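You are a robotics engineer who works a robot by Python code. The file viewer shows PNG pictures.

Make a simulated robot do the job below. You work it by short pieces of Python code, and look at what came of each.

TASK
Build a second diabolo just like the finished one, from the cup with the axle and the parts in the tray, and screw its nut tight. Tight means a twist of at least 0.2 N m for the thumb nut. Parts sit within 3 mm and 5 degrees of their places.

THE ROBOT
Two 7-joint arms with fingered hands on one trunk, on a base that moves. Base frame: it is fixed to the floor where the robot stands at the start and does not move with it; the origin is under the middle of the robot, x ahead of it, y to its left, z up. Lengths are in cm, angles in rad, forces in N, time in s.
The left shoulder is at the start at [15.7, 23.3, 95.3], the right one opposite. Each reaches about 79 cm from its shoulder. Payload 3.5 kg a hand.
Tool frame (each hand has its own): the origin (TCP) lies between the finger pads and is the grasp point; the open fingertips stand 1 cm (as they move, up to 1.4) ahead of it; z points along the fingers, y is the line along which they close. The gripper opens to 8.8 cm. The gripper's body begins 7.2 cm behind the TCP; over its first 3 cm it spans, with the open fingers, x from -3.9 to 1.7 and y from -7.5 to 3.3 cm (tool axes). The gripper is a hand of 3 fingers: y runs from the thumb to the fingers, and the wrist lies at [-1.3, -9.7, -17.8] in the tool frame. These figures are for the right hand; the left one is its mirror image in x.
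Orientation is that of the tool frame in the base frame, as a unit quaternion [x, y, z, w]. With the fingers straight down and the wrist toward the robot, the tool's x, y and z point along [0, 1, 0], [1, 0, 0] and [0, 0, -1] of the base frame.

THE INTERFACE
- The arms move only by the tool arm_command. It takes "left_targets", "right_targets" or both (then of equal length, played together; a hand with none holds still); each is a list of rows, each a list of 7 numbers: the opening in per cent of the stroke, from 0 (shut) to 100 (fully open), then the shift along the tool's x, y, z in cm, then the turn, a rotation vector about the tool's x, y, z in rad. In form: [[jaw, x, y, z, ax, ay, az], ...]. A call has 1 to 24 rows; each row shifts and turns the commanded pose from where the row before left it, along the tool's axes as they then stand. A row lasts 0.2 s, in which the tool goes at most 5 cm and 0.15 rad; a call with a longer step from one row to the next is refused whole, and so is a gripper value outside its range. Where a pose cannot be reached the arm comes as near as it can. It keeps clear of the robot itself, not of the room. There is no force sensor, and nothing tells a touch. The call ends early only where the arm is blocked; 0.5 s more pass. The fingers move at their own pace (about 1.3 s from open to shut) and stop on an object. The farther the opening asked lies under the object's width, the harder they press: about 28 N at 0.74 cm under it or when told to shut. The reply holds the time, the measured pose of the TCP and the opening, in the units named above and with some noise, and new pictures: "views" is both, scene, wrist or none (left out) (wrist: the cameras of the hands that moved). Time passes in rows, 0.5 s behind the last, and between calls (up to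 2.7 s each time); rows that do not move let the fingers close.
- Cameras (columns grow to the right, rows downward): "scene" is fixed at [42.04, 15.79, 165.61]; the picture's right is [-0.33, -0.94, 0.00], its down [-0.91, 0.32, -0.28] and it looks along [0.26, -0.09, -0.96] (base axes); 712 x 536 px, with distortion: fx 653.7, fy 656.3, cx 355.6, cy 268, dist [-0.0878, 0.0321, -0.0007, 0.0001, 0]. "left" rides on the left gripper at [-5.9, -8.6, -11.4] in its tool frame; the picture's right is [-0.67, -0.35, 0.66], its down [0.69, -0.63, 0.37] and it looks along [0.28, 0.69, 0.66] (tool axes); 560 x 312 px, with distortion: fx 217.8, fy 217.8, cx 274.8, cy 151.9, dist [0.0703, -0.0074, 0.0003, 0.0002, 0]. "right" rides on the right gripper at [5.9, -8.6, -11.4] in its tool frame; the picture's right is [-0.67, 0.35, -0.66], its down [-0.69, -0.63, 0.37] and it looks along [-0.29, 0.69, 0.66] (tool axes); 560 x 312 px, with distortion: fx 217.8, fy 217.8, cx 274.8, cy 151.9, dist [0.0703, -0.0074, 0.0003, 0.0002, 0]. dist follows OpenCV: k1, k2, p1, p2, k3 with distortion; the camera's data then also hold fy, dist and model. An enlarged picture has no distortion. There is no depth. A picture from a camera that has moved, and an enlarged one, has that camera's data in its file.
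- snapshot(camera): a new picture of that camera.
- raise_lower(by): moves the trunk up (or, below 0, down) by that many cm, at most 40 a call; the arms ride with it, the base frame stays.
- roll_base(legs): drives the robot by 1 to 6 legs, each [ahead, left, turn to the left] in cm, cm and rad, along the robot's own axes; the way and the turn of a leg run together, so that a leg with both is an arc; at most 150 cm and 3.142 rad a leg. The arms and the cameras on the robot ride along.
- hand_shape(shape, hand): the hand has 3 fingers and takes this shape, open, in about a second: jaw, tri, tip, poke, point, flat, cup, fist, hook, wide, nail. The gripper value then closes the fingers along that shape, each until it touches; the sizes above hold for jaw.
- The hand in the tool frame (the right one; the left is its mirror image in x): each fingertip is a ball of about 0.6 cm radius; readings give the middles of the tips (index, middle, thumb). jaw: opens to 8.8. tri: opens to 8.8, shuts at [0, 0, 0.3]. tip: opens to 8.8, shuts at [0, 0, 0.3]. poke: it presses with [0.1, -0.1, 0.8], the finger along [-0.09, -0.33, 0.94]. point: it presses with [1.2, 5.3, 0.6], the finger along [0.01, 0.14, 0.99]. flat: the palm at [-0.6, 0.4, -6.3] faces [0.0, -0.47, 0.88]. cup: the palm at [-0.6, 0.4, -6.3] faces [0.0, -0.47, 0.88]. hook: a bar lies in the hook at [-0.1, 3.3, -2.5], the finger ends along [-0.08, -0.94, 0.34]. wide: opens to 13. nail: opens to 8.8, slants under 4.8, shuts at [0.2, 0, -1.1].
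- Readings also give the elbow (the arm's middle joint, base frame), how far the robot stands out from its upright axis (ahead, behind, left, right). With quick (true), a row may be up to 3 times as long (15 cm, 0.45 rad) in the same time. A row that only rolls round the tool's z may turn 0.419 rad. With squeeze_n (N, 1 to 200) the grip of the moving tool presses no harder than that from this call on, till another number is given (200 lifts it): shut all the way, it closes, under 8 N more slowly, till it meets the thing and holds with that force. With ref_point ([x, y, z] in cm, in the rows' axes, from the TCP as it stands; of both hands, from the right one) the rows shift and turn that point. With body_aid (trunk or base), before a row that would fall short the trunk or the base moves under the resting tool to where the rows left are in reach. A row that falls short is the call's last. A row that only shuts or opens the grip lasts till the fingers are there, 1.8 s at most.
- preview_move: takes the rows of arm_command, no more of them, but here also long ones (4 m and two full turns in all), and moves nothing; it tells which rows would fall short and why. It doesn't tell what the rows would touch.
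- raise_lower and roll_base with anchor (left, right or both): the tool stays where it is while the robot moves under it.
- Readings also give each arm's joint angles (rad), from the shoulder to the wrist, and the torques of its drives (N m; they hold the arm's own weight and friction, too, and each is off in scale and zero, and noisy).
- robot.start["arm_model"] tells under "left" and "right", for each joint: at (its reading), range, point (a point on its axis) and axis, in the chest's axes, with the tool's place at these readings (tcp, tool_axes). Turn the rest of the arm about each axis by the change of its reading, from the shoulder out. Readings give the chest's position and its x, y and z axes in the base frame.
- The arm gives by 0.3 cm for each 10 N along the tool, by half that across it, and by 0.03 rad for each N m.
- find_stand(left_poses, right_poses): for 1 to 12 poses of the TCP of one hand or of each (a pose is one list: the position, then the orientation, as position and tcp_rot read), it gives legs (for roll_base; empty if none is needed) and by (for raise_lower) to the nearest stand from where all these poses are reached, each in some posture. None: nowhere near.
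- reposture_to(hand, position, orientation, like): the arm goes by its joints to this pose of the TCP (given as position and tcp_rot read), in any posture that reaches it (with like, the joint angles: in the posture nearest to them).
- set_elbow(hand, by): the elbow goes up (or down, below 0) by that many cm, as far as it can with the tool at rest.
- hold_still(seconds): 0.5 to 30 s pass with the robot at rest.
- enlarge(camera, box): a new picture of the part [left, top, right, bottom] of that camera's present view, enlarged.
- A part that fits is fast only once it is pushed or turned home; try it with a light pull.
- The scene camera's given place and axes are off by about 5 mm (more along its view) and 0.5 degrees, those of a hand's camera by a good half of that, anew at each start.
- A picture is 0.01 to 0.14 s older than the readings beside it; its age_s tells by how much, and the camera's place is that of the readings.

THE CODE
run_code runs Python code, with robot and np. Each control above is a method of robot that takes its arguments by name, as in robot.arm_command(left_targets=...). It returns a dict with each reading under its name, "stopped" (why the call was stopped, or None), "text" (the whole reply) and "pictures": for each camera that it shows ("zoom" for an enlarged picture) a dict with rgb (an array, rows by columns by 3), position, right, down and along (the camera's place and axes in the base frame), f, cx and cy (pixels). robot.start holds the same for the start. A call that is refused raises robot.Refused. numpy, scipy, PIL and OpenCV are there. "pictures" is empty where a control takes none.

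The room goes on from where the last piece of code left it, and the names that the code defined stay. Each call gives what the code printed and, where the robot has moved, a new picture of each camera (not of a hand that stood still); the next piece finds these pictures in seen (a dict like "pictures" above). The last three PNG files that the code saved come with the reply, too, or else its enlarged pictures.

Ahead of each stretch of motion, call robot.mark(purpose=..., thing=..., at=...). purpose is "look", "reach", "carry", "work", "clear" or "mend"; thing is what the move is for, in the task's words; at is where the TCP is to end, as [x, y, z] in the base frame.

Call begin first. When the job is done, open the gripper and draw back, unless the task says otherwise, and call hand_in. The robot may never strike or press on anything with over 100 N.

Request:
begin()

```text
The code runs in /workdir/runs/start0.
time: 0.0
left_position: [44.07, 27.9, 103.76]
left_tcp_rot: [0.707, 0.707, -0.001, 0.0]
left_finger_gap: 8.77
left_shape: jaw
left_fingertips: [[-0.52, 4.95, 0.15], [0.82, 4.97, 0.31], [0.0, -4.94, 0.07]]
left_joint angles: [1.892, 1.754, -0.469, 2.166, 2.628, -2.265, 1.801]
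left_joint torques: [5.03, 2.35, 3.58, -3.17, -0.22, 0.0, 0.05]
left_elbow: [24.09, 50.7, 105.09]
right_position: [45.8, -9.24, 98.05]
right_tcp_rot: [0.708, 0.706, 0.0, -0.001]
right_finger_gap: 8.73
right_shape: jaw
right_fingertips: [[0.5, 4.85, 0.26], [-0.86, 4.99, 0.36], [0.01, -5.01, 0.08]]
right_joint angles: [2.751, 1.246, -1.545, 2.246, -1.979, 1.782, -2.126]
right_joint torques: [8.16, 0.26, 4.14, -4.31, -0.27, -0.13, 0.02]
right_elbow: [31.69, -39.17, 115.83]
trunk travel left (down, up): [-5.5, 40.0]
robot x, y, heading: [0.01, -0.0, 0.003]
stands out: [52.2, 24.6, 57.3, 45.4]
chest position: [9.79, -0.04, 95.28]
chest axes: [[0.9121, -0.0003, -0.41], [0.0, 1.0, -0.0007], [0.41, 0.0006, 0.9121]]
at 0 s; pictures: scene, right, left
```

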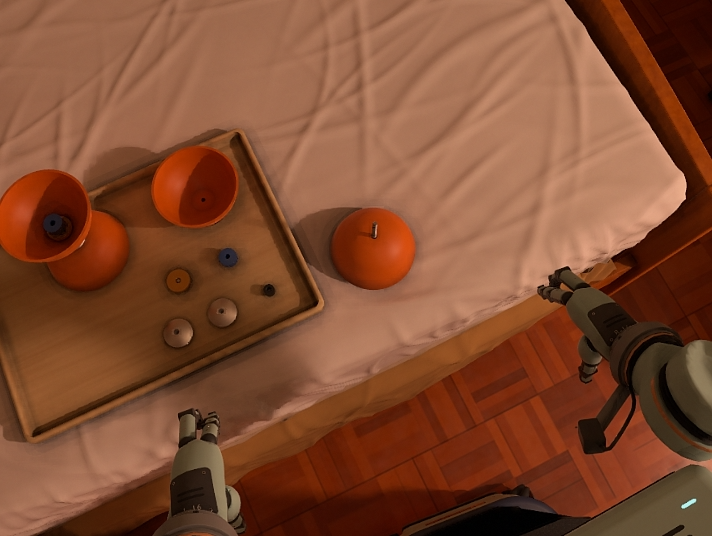

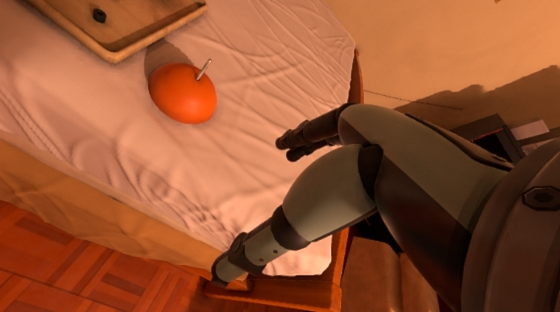

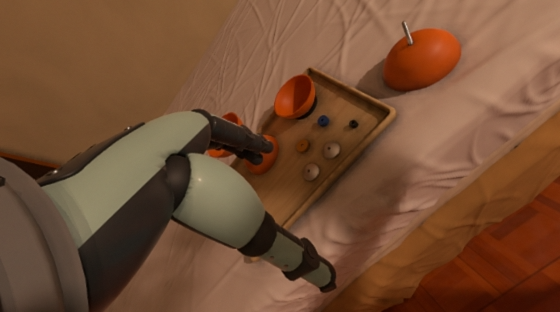

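```python
import numpy as np, json
from PIL import Image
print(robot.start.keys())
print(robot.start['arm_model'])
for k,v in robot.start['pictures'].items():
    print(k,{a:b for a,b in v.items() if a!='rgb'})
Z={}
for n,b in dict(fin=[0,160,140,300],parts=[150,235,290,360],cup=[320,190,430,300]).items():
    r=robot.enlarge(camera='scene',box=b)
    Z[n]=r['pictures']['zoom']
    print({a:b for a,b in Z[n].items() if a!='rgb'}, Z[n]['rgb'].shape)
```

```text
dict_keys(['stopped', 'text', 'time', 'left_position', 'left_tcp_rot', 'left_finger_gap', 'left_shape', 'left_fingertips', 'left_joint angles', 'left_joint torques', 'left_elbow', 'right_position', 'right_tcp_rot', 'right_finger_gap', 'right_shape', 'right_fingertips', 'right_joint angles', 'right_joint torques', 'right_elbow', 'trunk travel left (down, up)', 'robot x, y, heading', 'stands out', 'chest position', 'chest axes', 'pictures', 'arm_model'])
{'left': {'at': [1.89124, 1.75388, -0.47037, 2.16613, 2.62777, -2.26579, 1.8017], 'range': [[-1.15192, 2.96706], [-0.40143, 2.56563], [-2.56563, 2.56563], [0.03491, 2.51327], [-2.86234, 2.86234], [-2.86234, 2.86234], [-3.00197, 3.00197]], 'point': [[3.55, 17.24, 0.0], [5.42, 23.2, 2.52], [6.41, 31.67, 5.49], [9.11, 50.45, 15.12], [10.12, 44.73, 22.76], [11.23, 28.99, 34.11], [16.06, 28.99, 31.48]], 'axis': [[0.0016, -0.9552, -0.2961], [-0.319, -0.2811, 0.9051], [-0.1089, -0.9378, -0.3297], [0.9838, -0.0542, -0.1708], [-0.0567, 0.8098, -0.5839], [-0.8426, 0.1973, -0.501], [-0.8782, -0.0006, 0.4784]], 'slides': [False, False, False, False, False, False, False], 'tcp': [27.4, 27.73, 21.92], 'tool_axes': [[-0.0008, 1.0, -0.0003], [0.9105, 0.0009, 0.4134], [0.4134, 0.0001, -0.9105]]}, 'right': {'at': [2.75116, 1.24599, -1.54514, 2.24641, -1.98008, 1.78146, -2.12564], 'range':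 [[-1.15192, 2.96706], [-0.40143, 2.56563], [-2.56563, 2.56563], [0.03491, 2.51327], [-2.86234, 2.86234], [-2.86234, 2.86234], [-3.00197, 3.00197]], 'point': [[3.56, -17.36, -0.02], [4.3, -22.97, 3.64], [6.28, -28.53, 10.48], [11.72, -39.24, 28.04], [13.48, -30.11, 30.38], [15.1, -10.75, 29.58], [19.92, -10.74, 26.95]], 'axis': [[-0.001, -0.9555, 0.2949], [0.9264, -0.112, -0.3596], [0.2195, -0.6154, 0.7571], [-0.9339, 0.0919, 0.3454], [0.0829, 0.9957, -0.0408], [0.087, 0.4588, -0.8843], [0.878, 0.001, -0.4787]], 'slides': [False, False, False, False, False, False, False], 'tcp': [31.27, -9.45, 17.39], 'tool_axes': [[0.0005, 1.0, 0.003], [0.9107, -0.0017, 0.4131], [0.4131, 0.0026, -0.9107]]}}
scene {'position': array([ 42.04,  15.79, 165.61]), 'right': array([-0.3312, -0.9436,  0.    ]), 'down': array([-0.9064,  0.3181, -0.2778]), 'along': array([ 0.2621, -0.092 , -0.9606]), 'f': 653.7, 'cx': 355.6, 'cy': 268.0, 'fy': 656.3, 'dist': array([-0.0878,  0.0321, -0.0007,  0.0001,  0.    ]), 'model': 'radial', 'age_s': 0.085}
right {'position': array([ 37.15,  -3.44, 109.66]), 'right': array([ 0.3484, -0.6708,  0.6548]), 'down': array([-0.6305, -0.6845, -0.3658]), 'along': array([ 0.6936, -0.2854, -0.6614]), 'f': 217.8, 'cx': 274.8, 'cy': 151.9, 'fy': 217.8, 'dist': array([ 0.0703, -0.0074,  0.0003,  0.0002,  0.    ]), 'model': 'radial', 'age_s': 0.019}
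left {'position': array([ 35.55,  21.92, 115.22]), 'right': array([-0.3463, -0.6718, -0.6548]), 'down': array([-0.631 ,  0.6833, -0.3673]), 'along': array([ 0.6942,  0.2859, -0.6605]), 'f': 217.8, 'cx': 274.8, 'cy': 151.9, 'fy': 217.8, 'dist': array([ 0.0703, -0.0074,  0.0003,  0.0002,  0.    ]), 'model': 'radial', 'age_s': 0.025}
{'position': array([ 42.04,  15.79, 165.61]), 'right': array([-0.3312, -0.9436,  0.    ]), 'down': array([-0.9064,  0.3181, -0.2778]), 'along': array([ 0.2621, -0.092 , -0.9606]), 'f': 2460.7, 'cx': 1396.5, 'cy': 415.1, 'age_s': 0.085} (539, 712, 3)
{'position': array([ 42.04,  15.79, 165.61]), 'right': array([-0.3312, -0.9436,  0.    ]), 'down': array([-0.9064,  0.3181, -0.2778]), 'along': array([ 0.2621, -0.092 , -0.9606]), 'f': 2800.9, 'cx': 941.6, 'cy': 141.7, 'age_s': 0.085} (539, 712, 3)
{'position': array([ 42.04,  15.79, 165.61]), 'right': array([-0.3312, -0.9436,  0.    ]), 'down': array([-0.9064,  0.3181, -0.2778]), 'along': array([ 0.2621, -0.092 , -0.9606]), 'f': 3208.0, 'cx': 260.6, 'cy': 382.0, 'age_s': 0.085} (539, 712, 3)
at 0 s; pictures: 002_zoom.png, 003_zoom.png, 004_zoom.png
```

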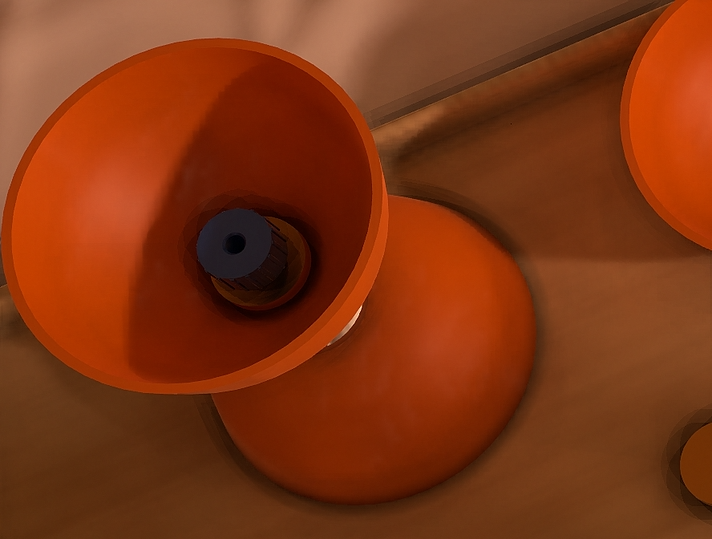

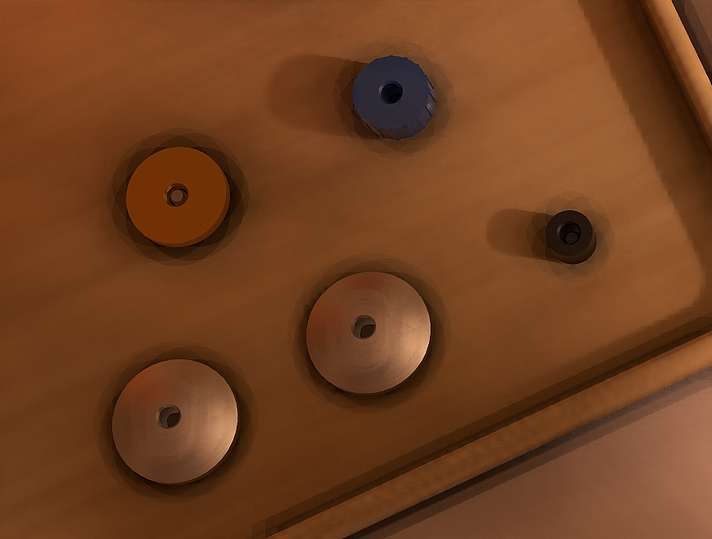

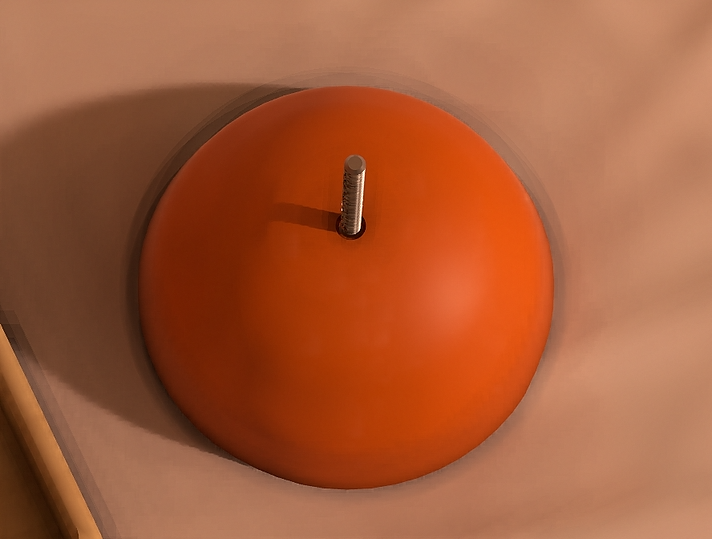

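```python
for n,(c,b) in dict(l1=('left',[200,60,380,200]),l2=('left',[370,5,480,100]),r1=('right',[135,45,235,135])).items():
    r=robot.enlarge(camera=c,box=b)
    Z[n]=r['pictures']['zoom']
    print({a:b for a,b in Z[n].items() if a!='rgb'}, Z[n]['rgb'].shape)
```

```text
{'position': array([ 35.55,  21.92, 115.22]), 'right': array([-0.3463, -0.6718, -0.6548]), 'down': array([-0.631 ,  0.6833, -0.3673]), 'along': array([ 0.6942,  0.2859, -0.6605]), 'f': 489.7, 'cx': 247.0, 'cy': 204.1, 'age_s': 0.025} (312, 560, 3)
{'position': array([ 35.55,  21.92, 115.22]), 'right': array([-0.3463, -0.6718, -0.6548]), 'down': array([-0.631 ,  0.6833, -0.3673]), 'along': array([ 0.6942,  0.2859, -0.6605]), 'f': 736.9, 'cx': -204.1, 'cy': 478.3, 'age_s': 0.025} (312, 560, 3)
{'position': array([ 37.15,  -3.44, 109.66]), 'right': array([ 0.3484, -0.6708,  0.6548]), 'down': array([-0.6305, -0.6845, -0.3658]), 'along': array([ 0.6936, -0.2854, -0.6614]), 'f': 766.7, 'cx': 588.5, 'cy': 369.8, 'age_s': 0.019} (312, 560, 3)
at 0 s; pictures: 005_zoom.png, 006_zoom.png, 007_zoom.png
```

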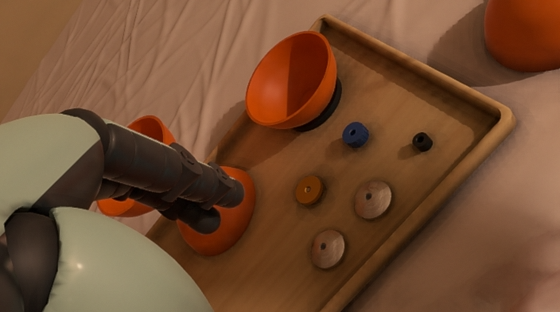

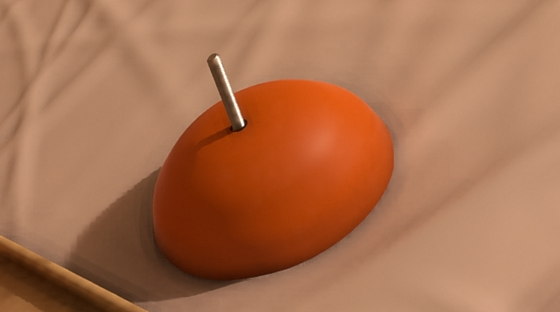

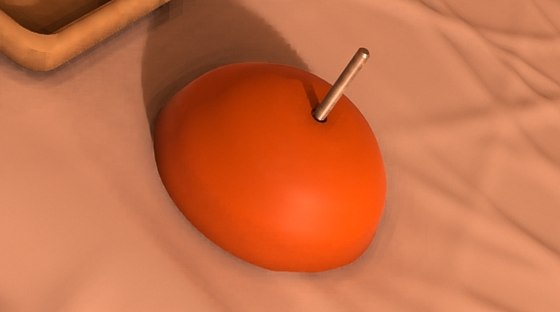

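```python
import cv2
def ray(P,u,v):
    if 'dist' in P and P.get('dist') is not None:
        K=np.array([[P['f'],0,P['cx']],[0,P.get('fy',P['f']),P['cy']],[0,0,1]])
        x,y=cv2.undistortPoints(np.array([[[u,v]]],float),K,np.array(P['dist'],float))[0,0]
    else:
        x,y=(u-P['cx'])/P['f'],(v-P['cy'])/P['f']
    d=x*np.array(P['right'])+y*np.array(P['down'])+np.array(P['along'])
    return np.array(P['position'],float),d/np.linalg.norm(d)
def proj(P,X):
    X=np.atleast_2d(X)-np.array(P['position'])
    c=np.stack([X@P['right'],X@P['down'],X@P['along']],1)
    x=c[:,0]/c[:,2];y=c[:,1]/c[:,2]
    if 'dist' in P and P.get('dist') is not None:
        k1,k2,p1,p2,k3=P['dist'];r2=x*x+y*y;g=1+k1*r2+k2*r2**2+k3*r2**3
        x,y=x*g+2*p1*x*y+p2*(r2+2*x*x),y*g+p1*(r2+2*y*y)+2*p2*x*y
    return np.stack([P['f']*x+P['cx'],P.get('fy',P['f'])*y+P['cy']],1).squeeze()
def tri(*obs):
    A=np.zeros((3,3));b=np.zeros(3);rs=[ray(*o) for o in obs]
    for o,d in rs:
        M=np.eye(3)-np.outer(d,d);A+=M;b+=M@o
    X=np.linalg.solve(A,b)
    return X,[round(float(np.linalg.norm(np.cross(X-o,d))),2) for o,d in rs]
def onz(P,u,v,z):
    o,d=ray(P,u,v);return o+d*(z-o[2])/d[2]
np.set_printoptions(precision=2,suppress=True)
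print('axle top',tri((Z['cup'],355,162),(Z['l2'],214,58),(Z['r1'],364,51)))
print('axle foot',tri((Z['cup'],351,227),(Z['l2'],238,125),(Z['r1'],319,115)))
print('nut',tri((Z['parts'],391,92),(Z['l1'],353,131)))
print('spacer',tri((Z['parts'],569,233),(Z['l1'],421,138)))
print('washer',tri((Z['parts'],177,195),(Z['l1'],308,189)))
print('cone1',tri((Z['parts'],364,326),(Z['l1'],369,196)))
print('cone2',tri((Z['parts'],169,416),(Z['l1'],324,246)))
for n,(c,b) in dict(l3=('left',[295,105,370,190]),s2=('scene',[155,290,245,355]),s3=('scene',[140,135,250,240])).items():
    r=robot.enlarge(camera=c,box=b)
    Z[n]=r['pictures']['zoom']
```

```text
axle top (array([69.01,  3.5 , 83.56]), [0.41, 0.47, 0.36])
axle foot (array([68.97,  3.49, 78.41]), [0.36, 0.37, 0.31])
nut (array([74.95, 24.13, 73.95]), [0.09, 0.09])
spacer (array([68.41, 19.82, 73.04]), [0.16, 0.16])
washer (array([74.11, 32.28, 73.19]), [0.06, 0.06])
cone1 (array([67.75, 27.51, 72.64]), [0.01, 0.01])
cone2 (array([66.94, 34.64, 72.63]), [0.07, 0.07])
at 0 s; pictures: 008_zoom.png, 009_zoom.png, 010_zoom.png
```

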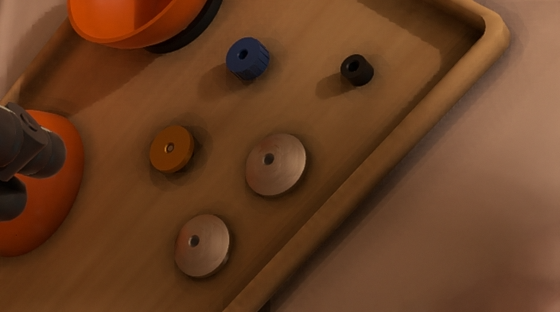

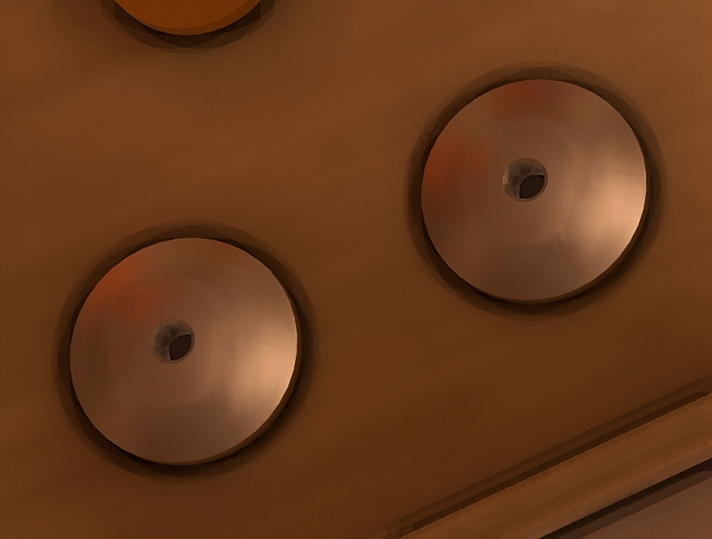

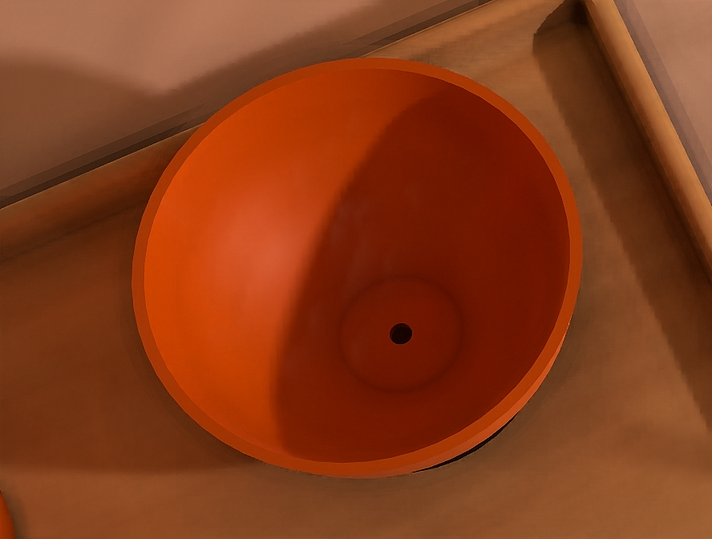

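```python
for n,(c,b) in dict(s4=('scene',[155,240,245,300]),l4=('left',[297,135,345,185]),s5=('scene',[30,195,120,265])).items():
    r=robot.enlarge(camera=c,box=b)
    Z[n]=r['pictures']['zoom']
def save(P,name,g=0.7,scale=1,box=None):
    im=P['rgb'] if isinstance(P,dict) else P
    im=(255*(im/255.)**g).astype(np.uint8)
    if box is not None: im=im[box[1]:box[3],box[0]:box[2]]
    if scale!=1: im=cv2.resize(im,None,fx=scale,fy=scale,interpolation=cv2.INTER_CUBIC)
    Image.fromarray(im).save(name)
save(Z['s4'],'a.png',0.6,1.5);save(Z['l4'],'b.png',0.6,2);save(Z['s5'],'c.png',0.5,1.5)
```

```text
at 0 s; pictures: a.png, b.png, c.png
```

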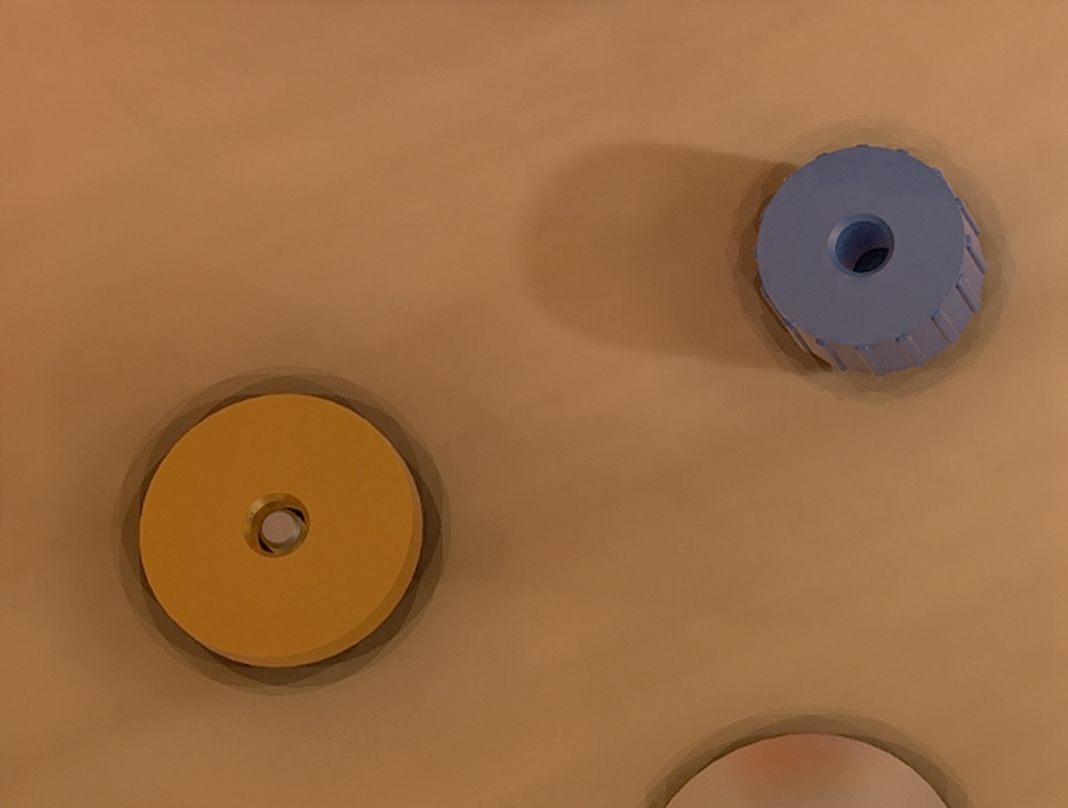

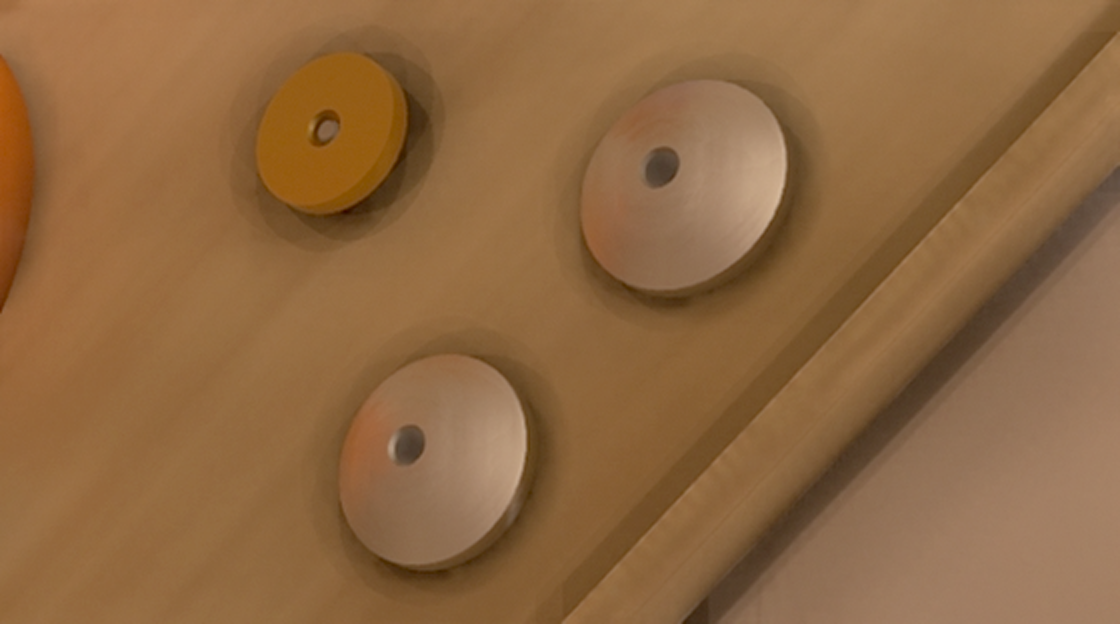

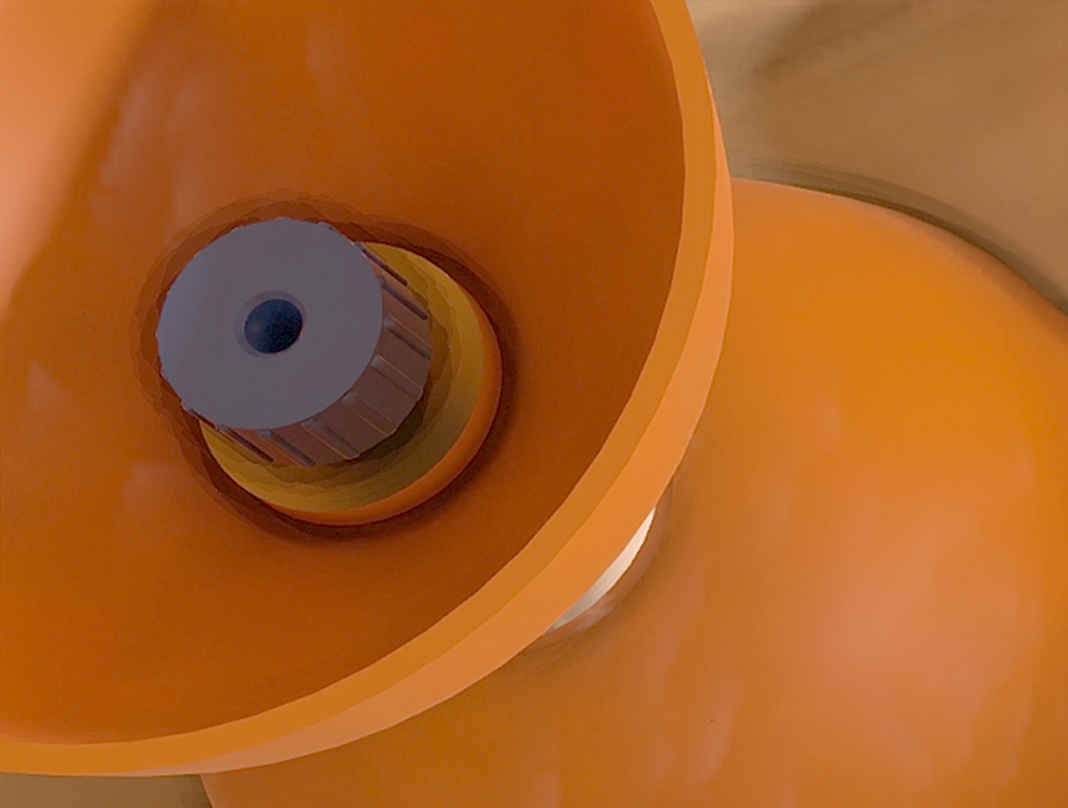

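```python
from scipy.spatial.transform import Rotation as Ro
from scipy.optimize import least_squares
from scipy.ndimage import map_coordinates, gaussian_filter
R0=np.array([[0,1,0],[1,0,0],[0,0,-1]],float).T
def Rz(d): return Ro.from_euler('z',d,degrees=True).as_matrix()
def Rdown(yaw): return Rz(yaw)@R0
last=dict(robot.start)
def meas(h,r=None):
    r=r or last
    return np.array(r[h+'_position'],float),Ro.from_quat(r[h+'_tcp_rot']).as_matrix()
cmd={h:[meas(h)[0],R0.copy(),100.] for h in('left','right')}
def mkrows(h,poses,start=None):
    p,R,j=start or cmd[h];rows=[]
    for (p2,R2,j2) in poses:
        rows.append([float(j2)]+[float(a) for a in R.T@(np.array(p2)-p)]+[float(a) for a in Ro.from_matrix(R.T@R2).as_rotvec()])
        p,R=np.array(p2,float),R2
    return rows
def path(h,wps,v=3.5,w=0.12,n=None,start=None,ease=True):
    """wps: list of (p,R,jaw); rounded polyline, eased"""
    s0=start or cmd[h]
    W=[tuple(s0)]+[(np.array(p,float),R,j) for p,R,j in wps]
    L=[max(np.linalg.norm(b[0]-a[0])/v,np.linalg.norm(Ro.from_matrix(a[1].T@b[1]).as_rotvec())/w,1e-3) for a,b in zip(W,W[1:])]
    S=np.r_[0,np.cumsum(L)]
    if n is None: n=int(np.ceil(S[-1]))+(2 if ease else 0)
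    k=np.arange(n)+.5
    sp=np.minimum(1,np.minimum(k,n-k)/2.) if ease else np.ones(n)
    t=np.cumsum(sp)/sp.sum()*S[-1]
    out=[]
    for s in t:
        i=min(np.searchsorted(S,s-1e-9)-1,len(L)-1);i=max(i,0);f=min((s-S[i])/L[i],1);a,b=W[i],W[i+1]
        out.append((a[0]+(b[0]-a[0])*f,a[1]@Ro.from_rotvec(Ro.from_matrix(a[1].T@b[1]).as_rotvec()*f).as_matrix(),b[2]))
    return out
LOG=[]
def play(left=None,right=None,views='none',**kw):
    global last
    n=max(len(left or []),len(right or []))
    for i in range(0,n,24):
        a={};ends={}
        for h,ps in(('left',left),('right',right)):
            if ps:
                ps=list(ps)+[ps[-1]]*(n-len(ps));ps=ps[i:i+24]
                a[h+'_targets']=mkrows(h,ps);ends[h]=ps[-1]
        if views!='none' and i+24>=n: a['views']=views
        r=robot.arm_command(**a,**kw);last=r;LOG.append(r)
        for h in ends: cmd[h]=[np.array(ends[h][0],float),ends[h][1],ends[h][2]]
        if r['stopped']:
            print('STOPPED',r['stopped']);print(r['text']);break
    for h in ends: rep(h)
    return r
def rep(h):
    p,R=meas(h)
    print(h,'p',p,'err',p-cmd[h][0],'rot err deg',np.degrees(Ro.from_matrix(R@cmd[h][1].T).as_rotvec()),'gap',last[h+'_finger_gap'],'\n  tips',last[h+'_fingertips'],'\n  q',last[h+'_joint angles'],'elbow',last[h+'_elbow'])
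def prev(h,wps,start=None):
    r=robot.preview_move(**{h+'_targets':mkrows(h,wps,start)});print(r['text']);return r
print('model nut',[onz(Z['fin'],234,243,z) for z in(83,85,87)])
print('model base',onz(Z['fin'],375,350,72))
print('cup hole',onz(Z['s3'],401,334,72.5))
S=robot.start['pictures']['scene']
for uv in[(240,130),(323,305),(30,441)]: print('tray corner',onz(S,*uv,73))
for uv in[(400,365),(250,435),(680,200)]: print('bed edge',onz(S,*uv,69))
prev('left',[([56,34,90],Rdown(20),65),([66.9,34.6,78],Rdown(0),65),([66.9,34.6,72.5],Rdown(0),65),([66.9,34.6,88],Rdown(0),65),([69,3.5,86],Rdown(-30),65),([69,3.5,80],Rdown(-30),65)])
```

```text
model nut [array([84.34, 44.89, 83.  ]), array([83.32, 44.19, 85.  ]), array([82.3 , 43.48, 87.  ])]
model base [83.63 44.4  72.  ]
cup hole [85.45 25.38 72.5 ]
tray corner [94.7  16.68 73.  ]
tray corner [63.62 13.23 73.  ]
tray corner [58.66 58.43 73.  ]
bed edge [52.19  5.27 69.  ]
bed edge [49.85 29.21 69.  ]
bed edge [ 61.75 -46.86  69.  ]
every row is in reach
left fingertips at the last pose, as now bent (base frame): [[73.0, 0.5, 80.0], [73.7, 1.7, 79.8], [64.6, 5.9, 80.0]]
at 0 s; pictures: scene
```

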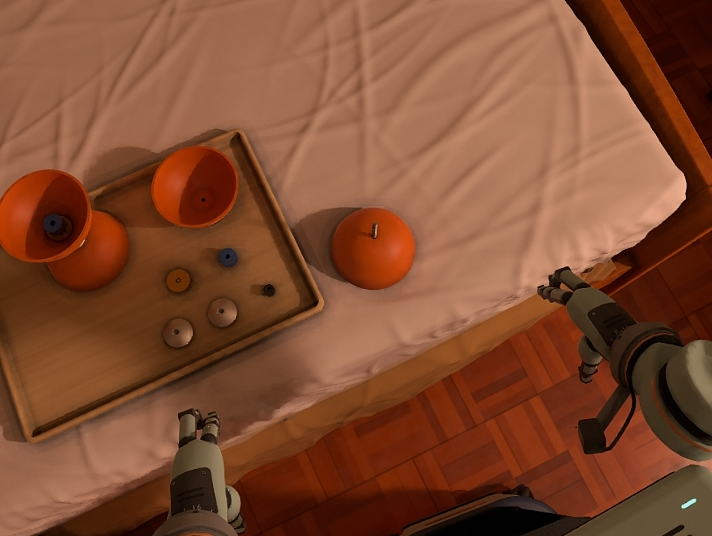

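```python
def zoomat(cam,X,half_cm=3.0,P=None,minw=None):
    P=P or robot.snapshot(camera=cam)['pictures'][cam]
    u,v=proj(P,X);d=(np.array(X)-P['position'])@P['along']
    H,W=P['rgb'].shape[:2]
    hh=max(half_cm*P['f']/d,H/12 if minw is None else minw);hw=hh*W/H
    u=np.clip(u,hw,W-hw);v=np.clip(v,hh,H-hh)
    return robot.enlarge(camera=cam,box=[int(round(u-hw)),int(round(v-hh)),int(round(u+hw)),int(round(v+hh))])['pictures']['zoom']
OBJ=dict(axle=[69,3.5,83.5],nut=[74.95,24.13,73.95],spacer=[68.41,19.82,73.04],washer=[74.11,32.28,73.19],c1=[67.75,27.51,72.64],c2=[66.94,34.64,72.63])
V0={}
for k,X in OBJ.items():
    V0['scene',k]=zoomat('scene',X,2.5); V0['left',k]=zoomat('left',X,2.5)
V0['right','axle']=zoomat('right',OBJ['axle'],2.5);V0['right','spacer']=zoomat('right',OBJ['spacer'],2.5)
V0['scene','model']=zoomat('scene',[83,44,82],12)
robot.mark(purpose='reach',thing='first domed washer',at=[66.9,34.6,72.5])
r=play(left=path('left',[([58,35,84],Rdown(25),70)]),views='wrist')
PL1=r['pictures']['left']
Z['waist']=zoomat('left',[83.6,44.4,79.5],4)
Z['model']=zoomat('left',[83.6,44.4,79.5],10)
save(Z['waist'],'a.png',0.7,2);save(Z['model'],'b.png',0.7,2)
```

```text
left p [57.96 34.74 84.1 ] err [-0.04 -0.26  0.1 ] rot err deg [ 0.1  -0.06 -0.09] gap 6.47 
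  tips [[-0.57, 3.69, 0.37], [0.91, 3.58, 0.32], [0.03, -3.64, 0.32]] 
  q [1.321, 1.628, -0.653, 2.077, 1.707, -1.794, 1.827] elbow [27.22, 51.27, 98.17]
at 3 s; pictures: scene, left, a.png, b.png
```

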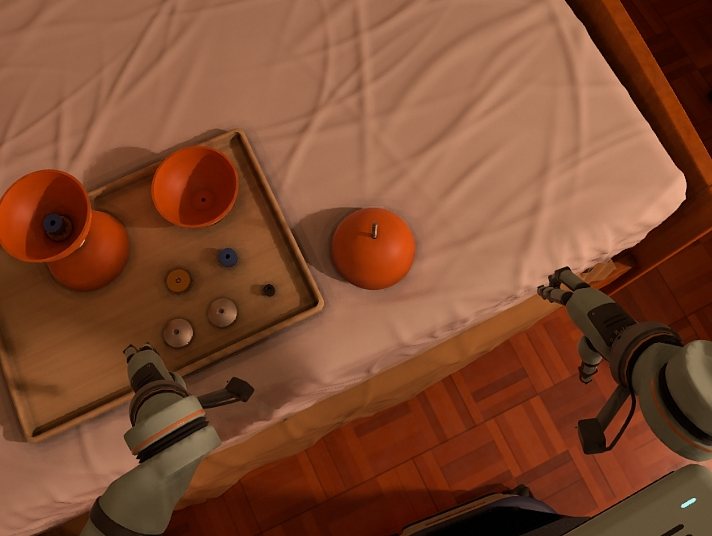

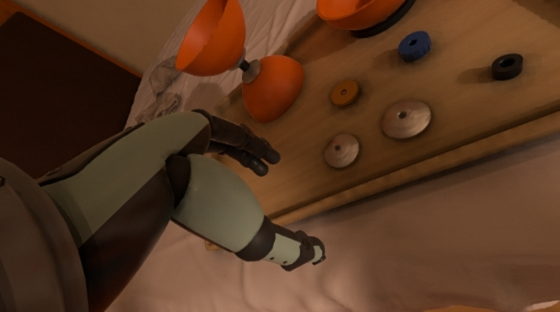

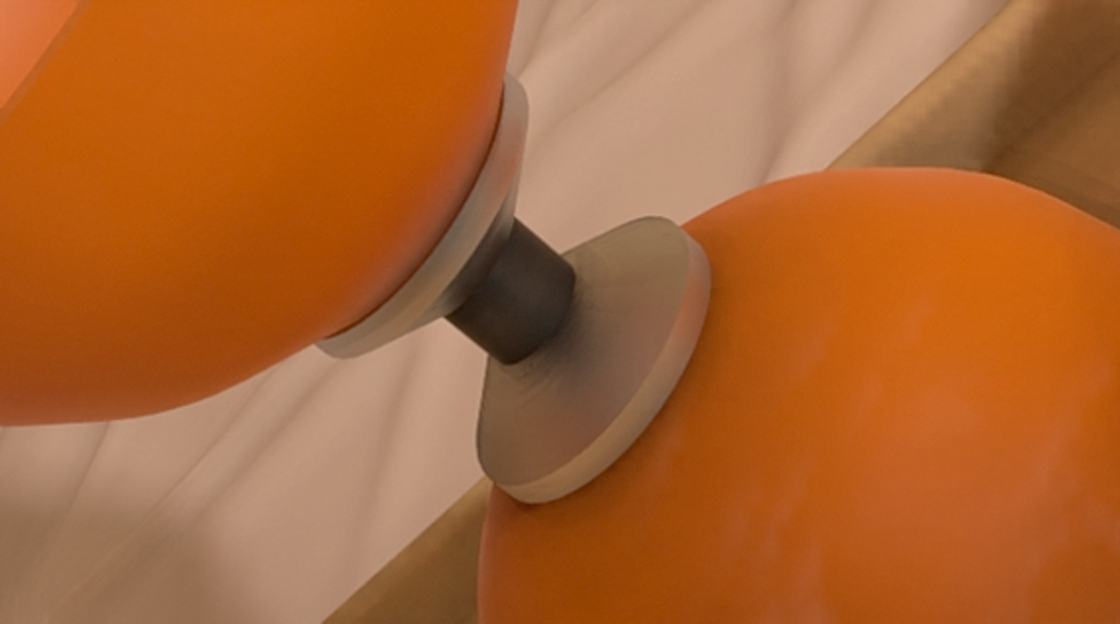

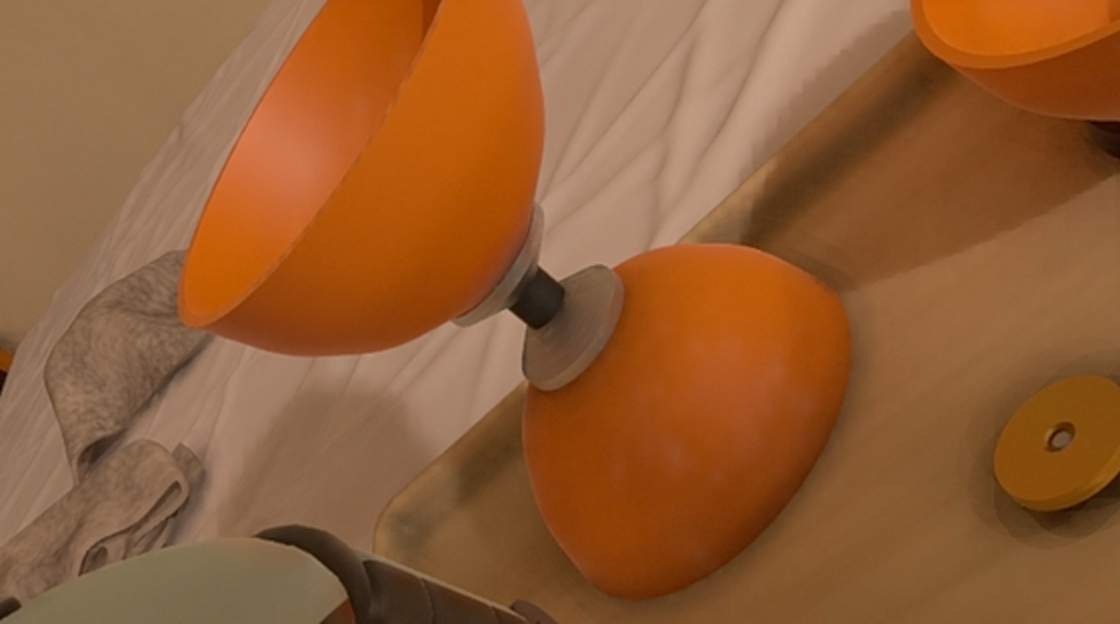

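```python
V1={}
for k in ['nut','spacer','washer','c1','c2']:
    V1['left',k]=zoomat('left',OBJ[k],2.2)
def sheet(ims,name,cols=2,g=0.7,scale=1):
    ims=[(i['rgb'] if isinstance(i,dict) else i) for i in ims]
    h=max(i.shape[0] for i in ims);w=max(i.shape[1] for i in ims)
    rows=(len(ims)+cols-1)//cols
    out=np.zeros((rows*h,cols*w,3),np.uint8)
    for k,i in enumerate(ims): out[k//cols*h:k//cols*h+i.shape[0],k%cols*w:k%cols*w+i.shape[1]]=i
    save(out,name,g,scale)
sheet([V1['left',k] for k in ['nut','spacer','washer','c1','c2']],'a.png')
sheet([V0['left',k] for k in ['nut','spacer','washer','c1','c2','axle']]+[V0['right','axle'],V0['right','spacer']],'b.png')
sheet([V0['scene',k] for k in ['axle','spacer']],'c.png')
print(last['left_position'],PL1['position'],V1['left','c1']['position'],V1['left','c2']['position'])
print(last['text'])
```

```text
[57.96, 34.74, 84.1] [52.7  25.96 95.56] [52.7  25.96 95.56] [52.7  25.96 95.56]
time: 3.1
left_position: [57.96, 34.74, 84.1]
left_tcp_rot: [0.538, 0.843, 0.001, 0.0]
left_finger_gap: 6.47
left_shape: jaw
left_fingertips: [[-0.57, 3.69, 0.37], [0.91, 3.58, 0.32], [0.03, -3.64, 0.32]]
left_joint angles: [1.321, 1.628, -0.653, 2.077, 1.707, -1.794, 1.827]
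left_joint torques: [7.57, 7.59, 5.86, -1.21, -0.25, 0.0, 0.01]
left_elbow: [27.22, 51.27, 98.17]
right_position: [45.78, -9.23, 98.07]
right_tcp_rot: [0.708, 0.706, -0.001, -0.001]
right_finger_gap: 8.74
right_shape: jaw
right_fingertips: [[0.5, 4.85, 0.26], [-0.86, 4.99, 0.36], [0.01, -5.01, 0.08]]
right_joint angles: [2.752, 1.246, -1.545, 2.246, -1.979, 1.784, -2.126]
right_joint torques: [7.79, 0.12, 4.07, -4.47, -0.33, -0.21, 0.02]
right_elbow: [32.05, -39.06, 116.04]
left joints allow a turn about the tool's z of: [2.094, -0.698]
trunk travel left (down, up): [-5.5, 40.0]
robot x, y, heading: [0.01, -0.0, 0.003]
stands out: [63.3, 24.6, 57.9, 45.4]
chest position: [9.82, -0.03, 95.28]
chest axes: [[0.912, -0.0003, -0.4102], [0.0, 1.0, -0.0007], [0.4102, 0.0007, 0.912]]
at 3 s; pictures: a.png, b.png, c.png
```

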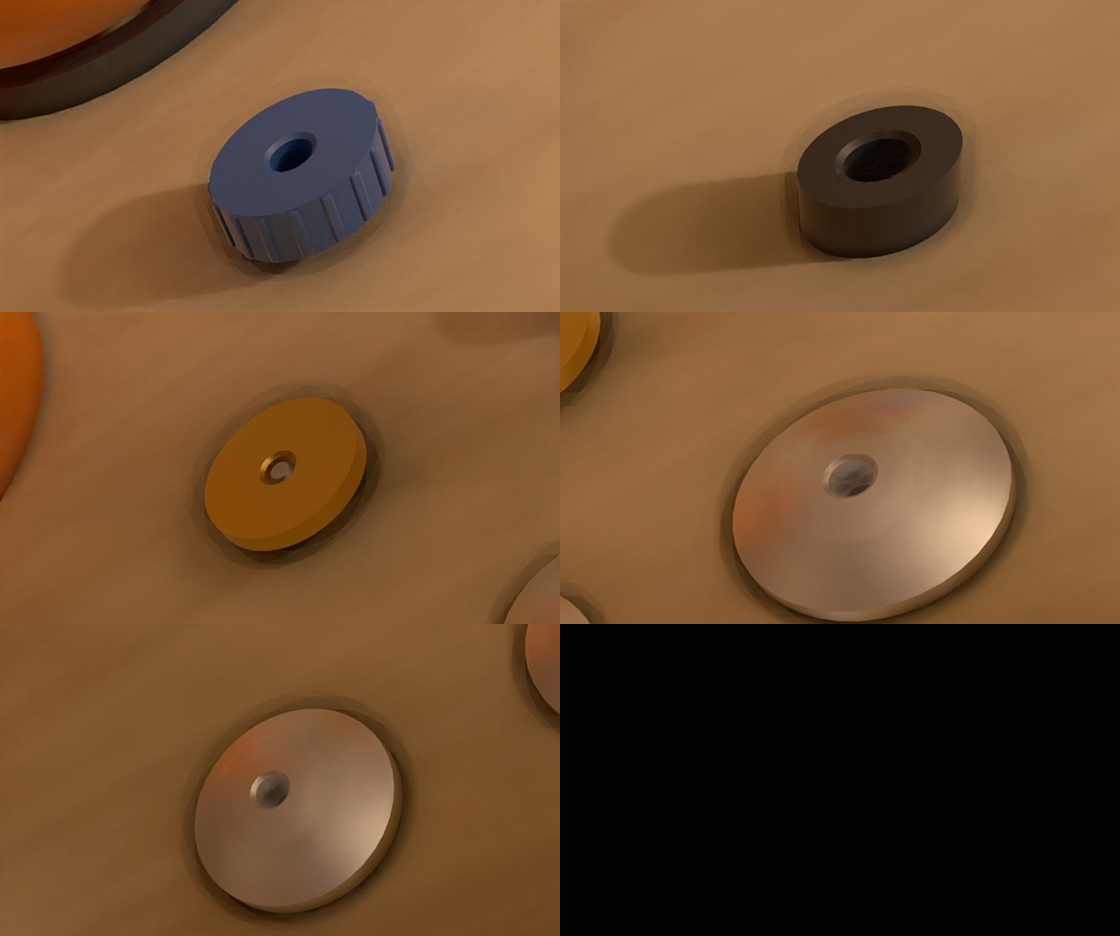

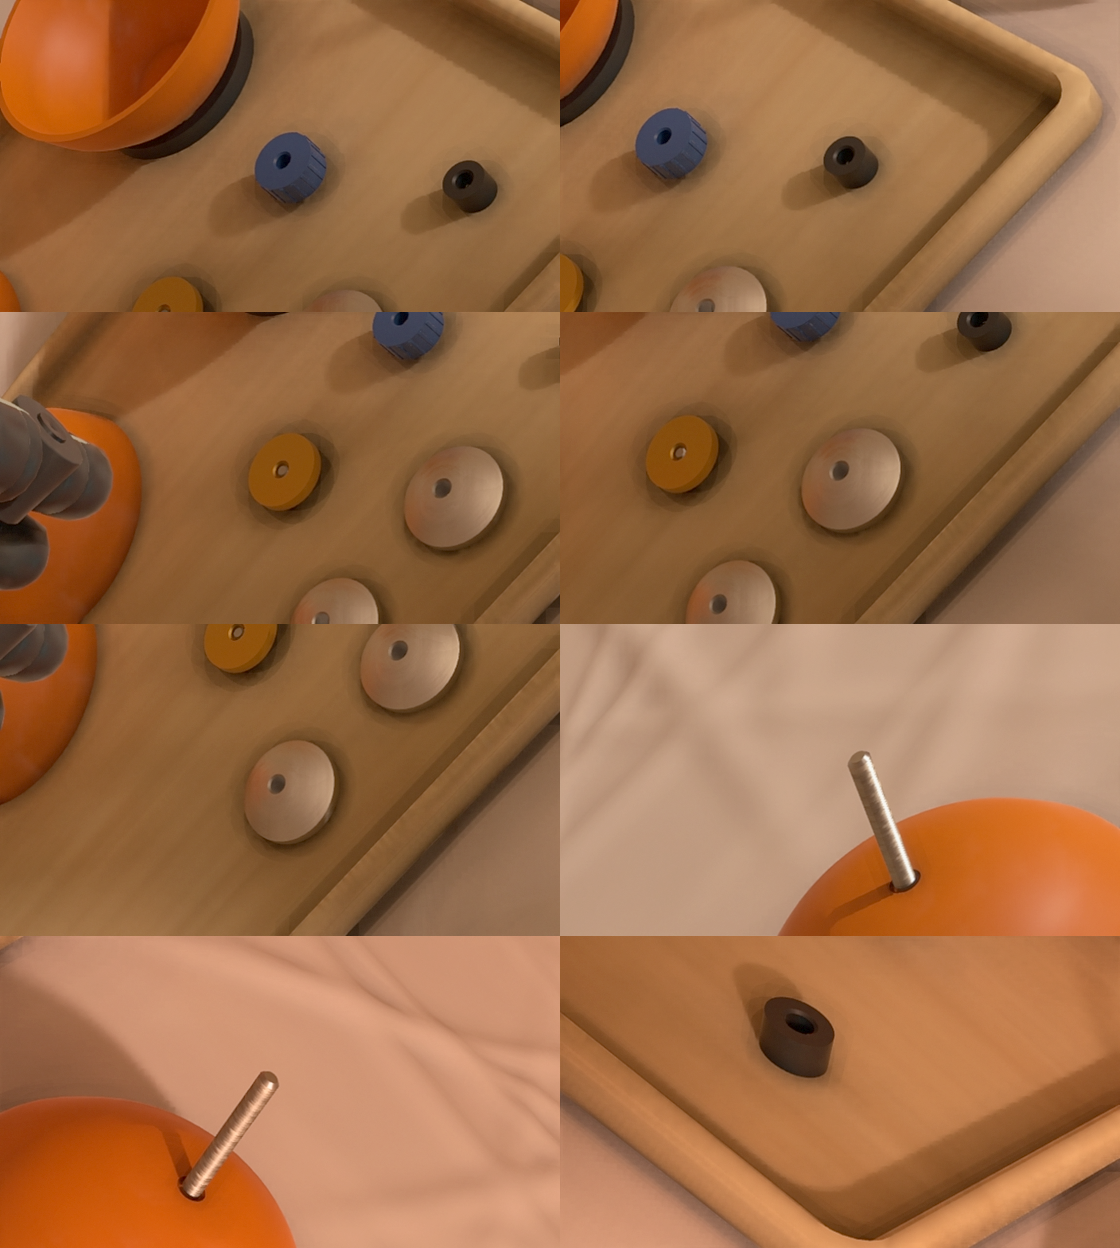

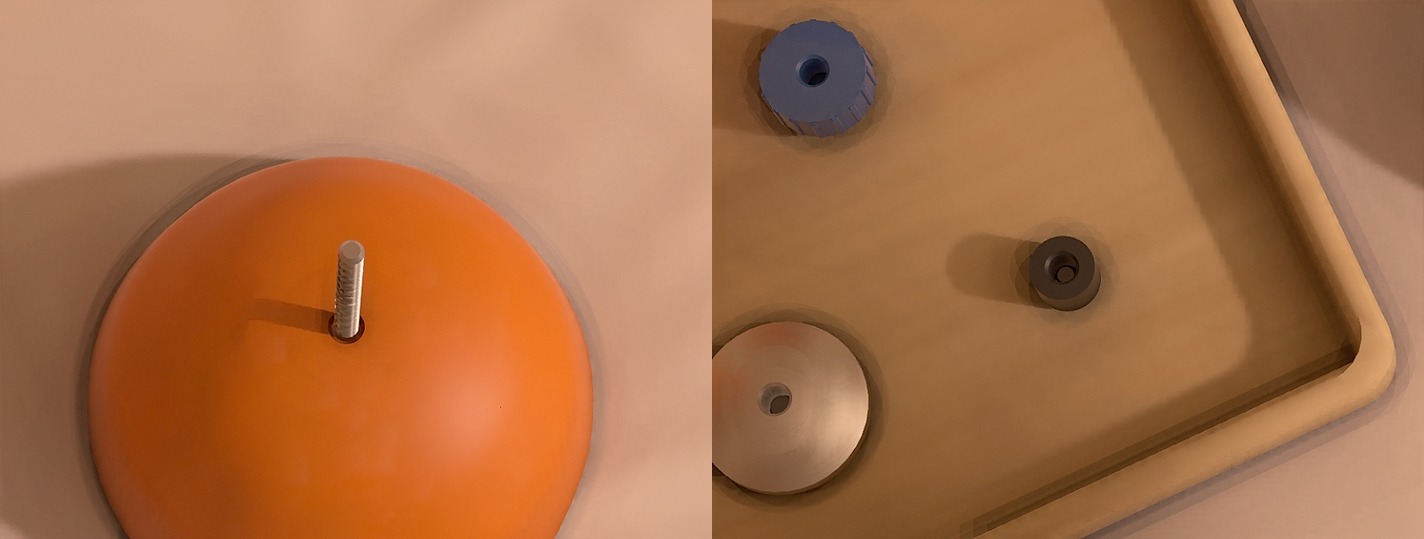

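```python
def basis(n):
    n=np.array(n,float);n/=np.linalg.norm(n);a=np.cross(n,[0,1,0]) if abs(n[1])<.9 else np.cross(n,[1,0,0]);a/=np.linalg.norm(a)
    if n[2]>0.9: a=-a if a[0]<0 else a
    return a,np.cross(n,a)
def circ(C,r,n=(0,0,1),th=None):
    th=np.linspace(0,2*np.pi,90,endpoint=False) if th is None else th
    a,b=basis(n);return np.array(C)+r*(np.outer(np.cos(th),a)+np.outer(np.sin(th),b))
def edges(P,pts,nrm,k,sig=1.0):
    im=P.get('_sm%s'%sig)
    if im is None:
        im=gaussian_filter(np.sqrt(P['rgb'].astype(float)),(sig,sig,0));P['_sm%s'%sig]=im
    t=np.arange(-k,k+.01,.25)
    q=pts[:,None,:]+t[None,:,None]*nrm[:,None,:]
    v=np.stack([map_coordinates(im[...,c],[q[...,1],q[...,0]],order=3,mode='nearest',prefilter=False) for c in range(3)],-1)
    g=np.linalg.norm(np.gradient(v,axis=1),axis=-1)*4
    i=(g*(1-0.3*(t/k)**2)).argmax(1)
    H,W=im.shape[:2]
    e=pts+t[i][:,None]*nrm
    ok=(i>0)&(i<len(t)-1)&(e[:,0]>2)&(e[:,0]<W-3)&(e[:,1]>2)&(e[:,1]<H-3)
    return e,g[np.arange(len(i)),i]*ok
def fitc(P,uv,z,r,ks=(4,3,2),th=None,fixr=False,n=(0,0,1),gmin=0.08):
    C=onz(P,*uv,z) if len(uv)==2 else np.array(uv,float)
    th=np.linspace(0,2*np.pi,120,endpoint=False) if th is None else th
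    a,b=basis(n)
    for k in ks:
        p=proj(P,circ(C,r,n,th));t=proj(P,circ(C,r,n,th+1e-3))-p;t/=np.linalg.norm(t,axis=1)[:,None];nr=np.c_[t[:,1],-t[:,0]]
        e,g=edges(P,p,nr,k);ok=g>gmin
        f=lambda x:(((proj(P,circ(C+x[0]*a+x[1]*b,r+(0 if fixr else x[2]),n,th))-e)*nr).sum(1))[ok]
        s=least_squares(f,np.zeros(3),loss='cauchy',f_scale=.5);C=C+s.x[0]*a+s.x[1]*b;r+=0 if fixr else s.x[2]
    return C,r,float(np.median(np.abs(s.fun))),int(ok.sum())
def draw(P,curves,scale=1,g=0.7,pts=[]):
    im=(255*(P['rgb']/255.)**g).astype(np.uint8)
    im=cv2.resize(im,None,fx=scale,fy=scale,interpolation=cv2.INTER_CUBIC).copy()
    for c in curves:
        for u,v in np.atleast_2d(proj(P,c)):
            if abs(u)<1e4 and abs(v)<1e4: cv2.circle(im,(int(round((u+.5)*scale-.5)),int(round((v+.5)*scale-.5))),0 if scale<2 else 1,(0,255,0),-1)
    for X in pts:
        u,v=proj(P,X);cv2.drawMarker(im,(int(round((u+.5)*scale-.5)),int(round((v+.5)*scale-.5))),(0,255,255),cv2.MARKER_CROSS,9,1)
    return im
OB=[] # (cam,P,name,uv)
init={('nut',1):(289,151),('spacer',1):(318,156),('washer',1):(277,155),('c1',1):(290,163),('c2',1):(269,165),
('nut',0):(283,160),('spacer',0):(285,155),('washer',0):(282,158),('c1',0):(279,158),('c2',0):(276,160)}
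RAD=dict(nut=1.27,spacer=.75,washer=1.7,c1=.41,c2=.41)
ims=[]
for k in RAD:
    for cam,P,uv in[('left',V1['left',k],init[k,1]),('left',V0['left',k],init[k,0]),('scene',V0['scene',k],proj(V0['scene',k],OBJ[k]))]+([('right',V0['right',k],(240,87))] if k=='spacer' else []):
        C,r,res,n=fitc(P,uv,OBJ[k][2],RAD[k])
        print(k,cam,C,round(r,3),round(res,2),n)
        OB.append((cam,P,k,proj(P,C)))
        u,v=proj(P,C);im=draw(P,[circ(C,r)],1);im=cv2.getRectSubPix(im,(280,200),(float(round(u)),float(round(v))));ims.append(im)
sheet(ims,'a.png',4,1)
```

```text
nut left [74.92 24.04 73.95] 1.357 0.07 118
nut left [74.88 24.18 73.95] 1.342 0.23 118
nut scene [74.98 24.25 73.95] 1.309 0.26 120
spacer left [68.18 19.59 73.04] 0.803 0.16 45
spacer left [68.34 19.84 73.04] 0.823 0.01 118
spacer scene [68.47 19.99 73.04] 0.803 0.07 120
spacer right [68.74 21.38 73.04] 0.834 0.06 119
washer left [74.16 32.4  73.19] 1.786 0.06 120
washer left [74.13 32.38 73.19] 1.744 0.03 120
washer scene [74.14 32.24 73.19] 1.707 0.02 118
c1 left [67.64 27.48 72.64] 0.444 0.25 120
c1 left [67.78 27.56 72.64] 0.375 0.3 120
c1 scene [67.77 27.56 72.64] 0.4 0.31 115
c2 left [66.85 35.   72.63] 0.445 0.17 120
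c2 left [67.03 34.83 72.63] 0.412 0.13 120
c2 scene [66.98 34.61 72.63] 0.401 0.33 112
at 3 s; pictures: a.png
```

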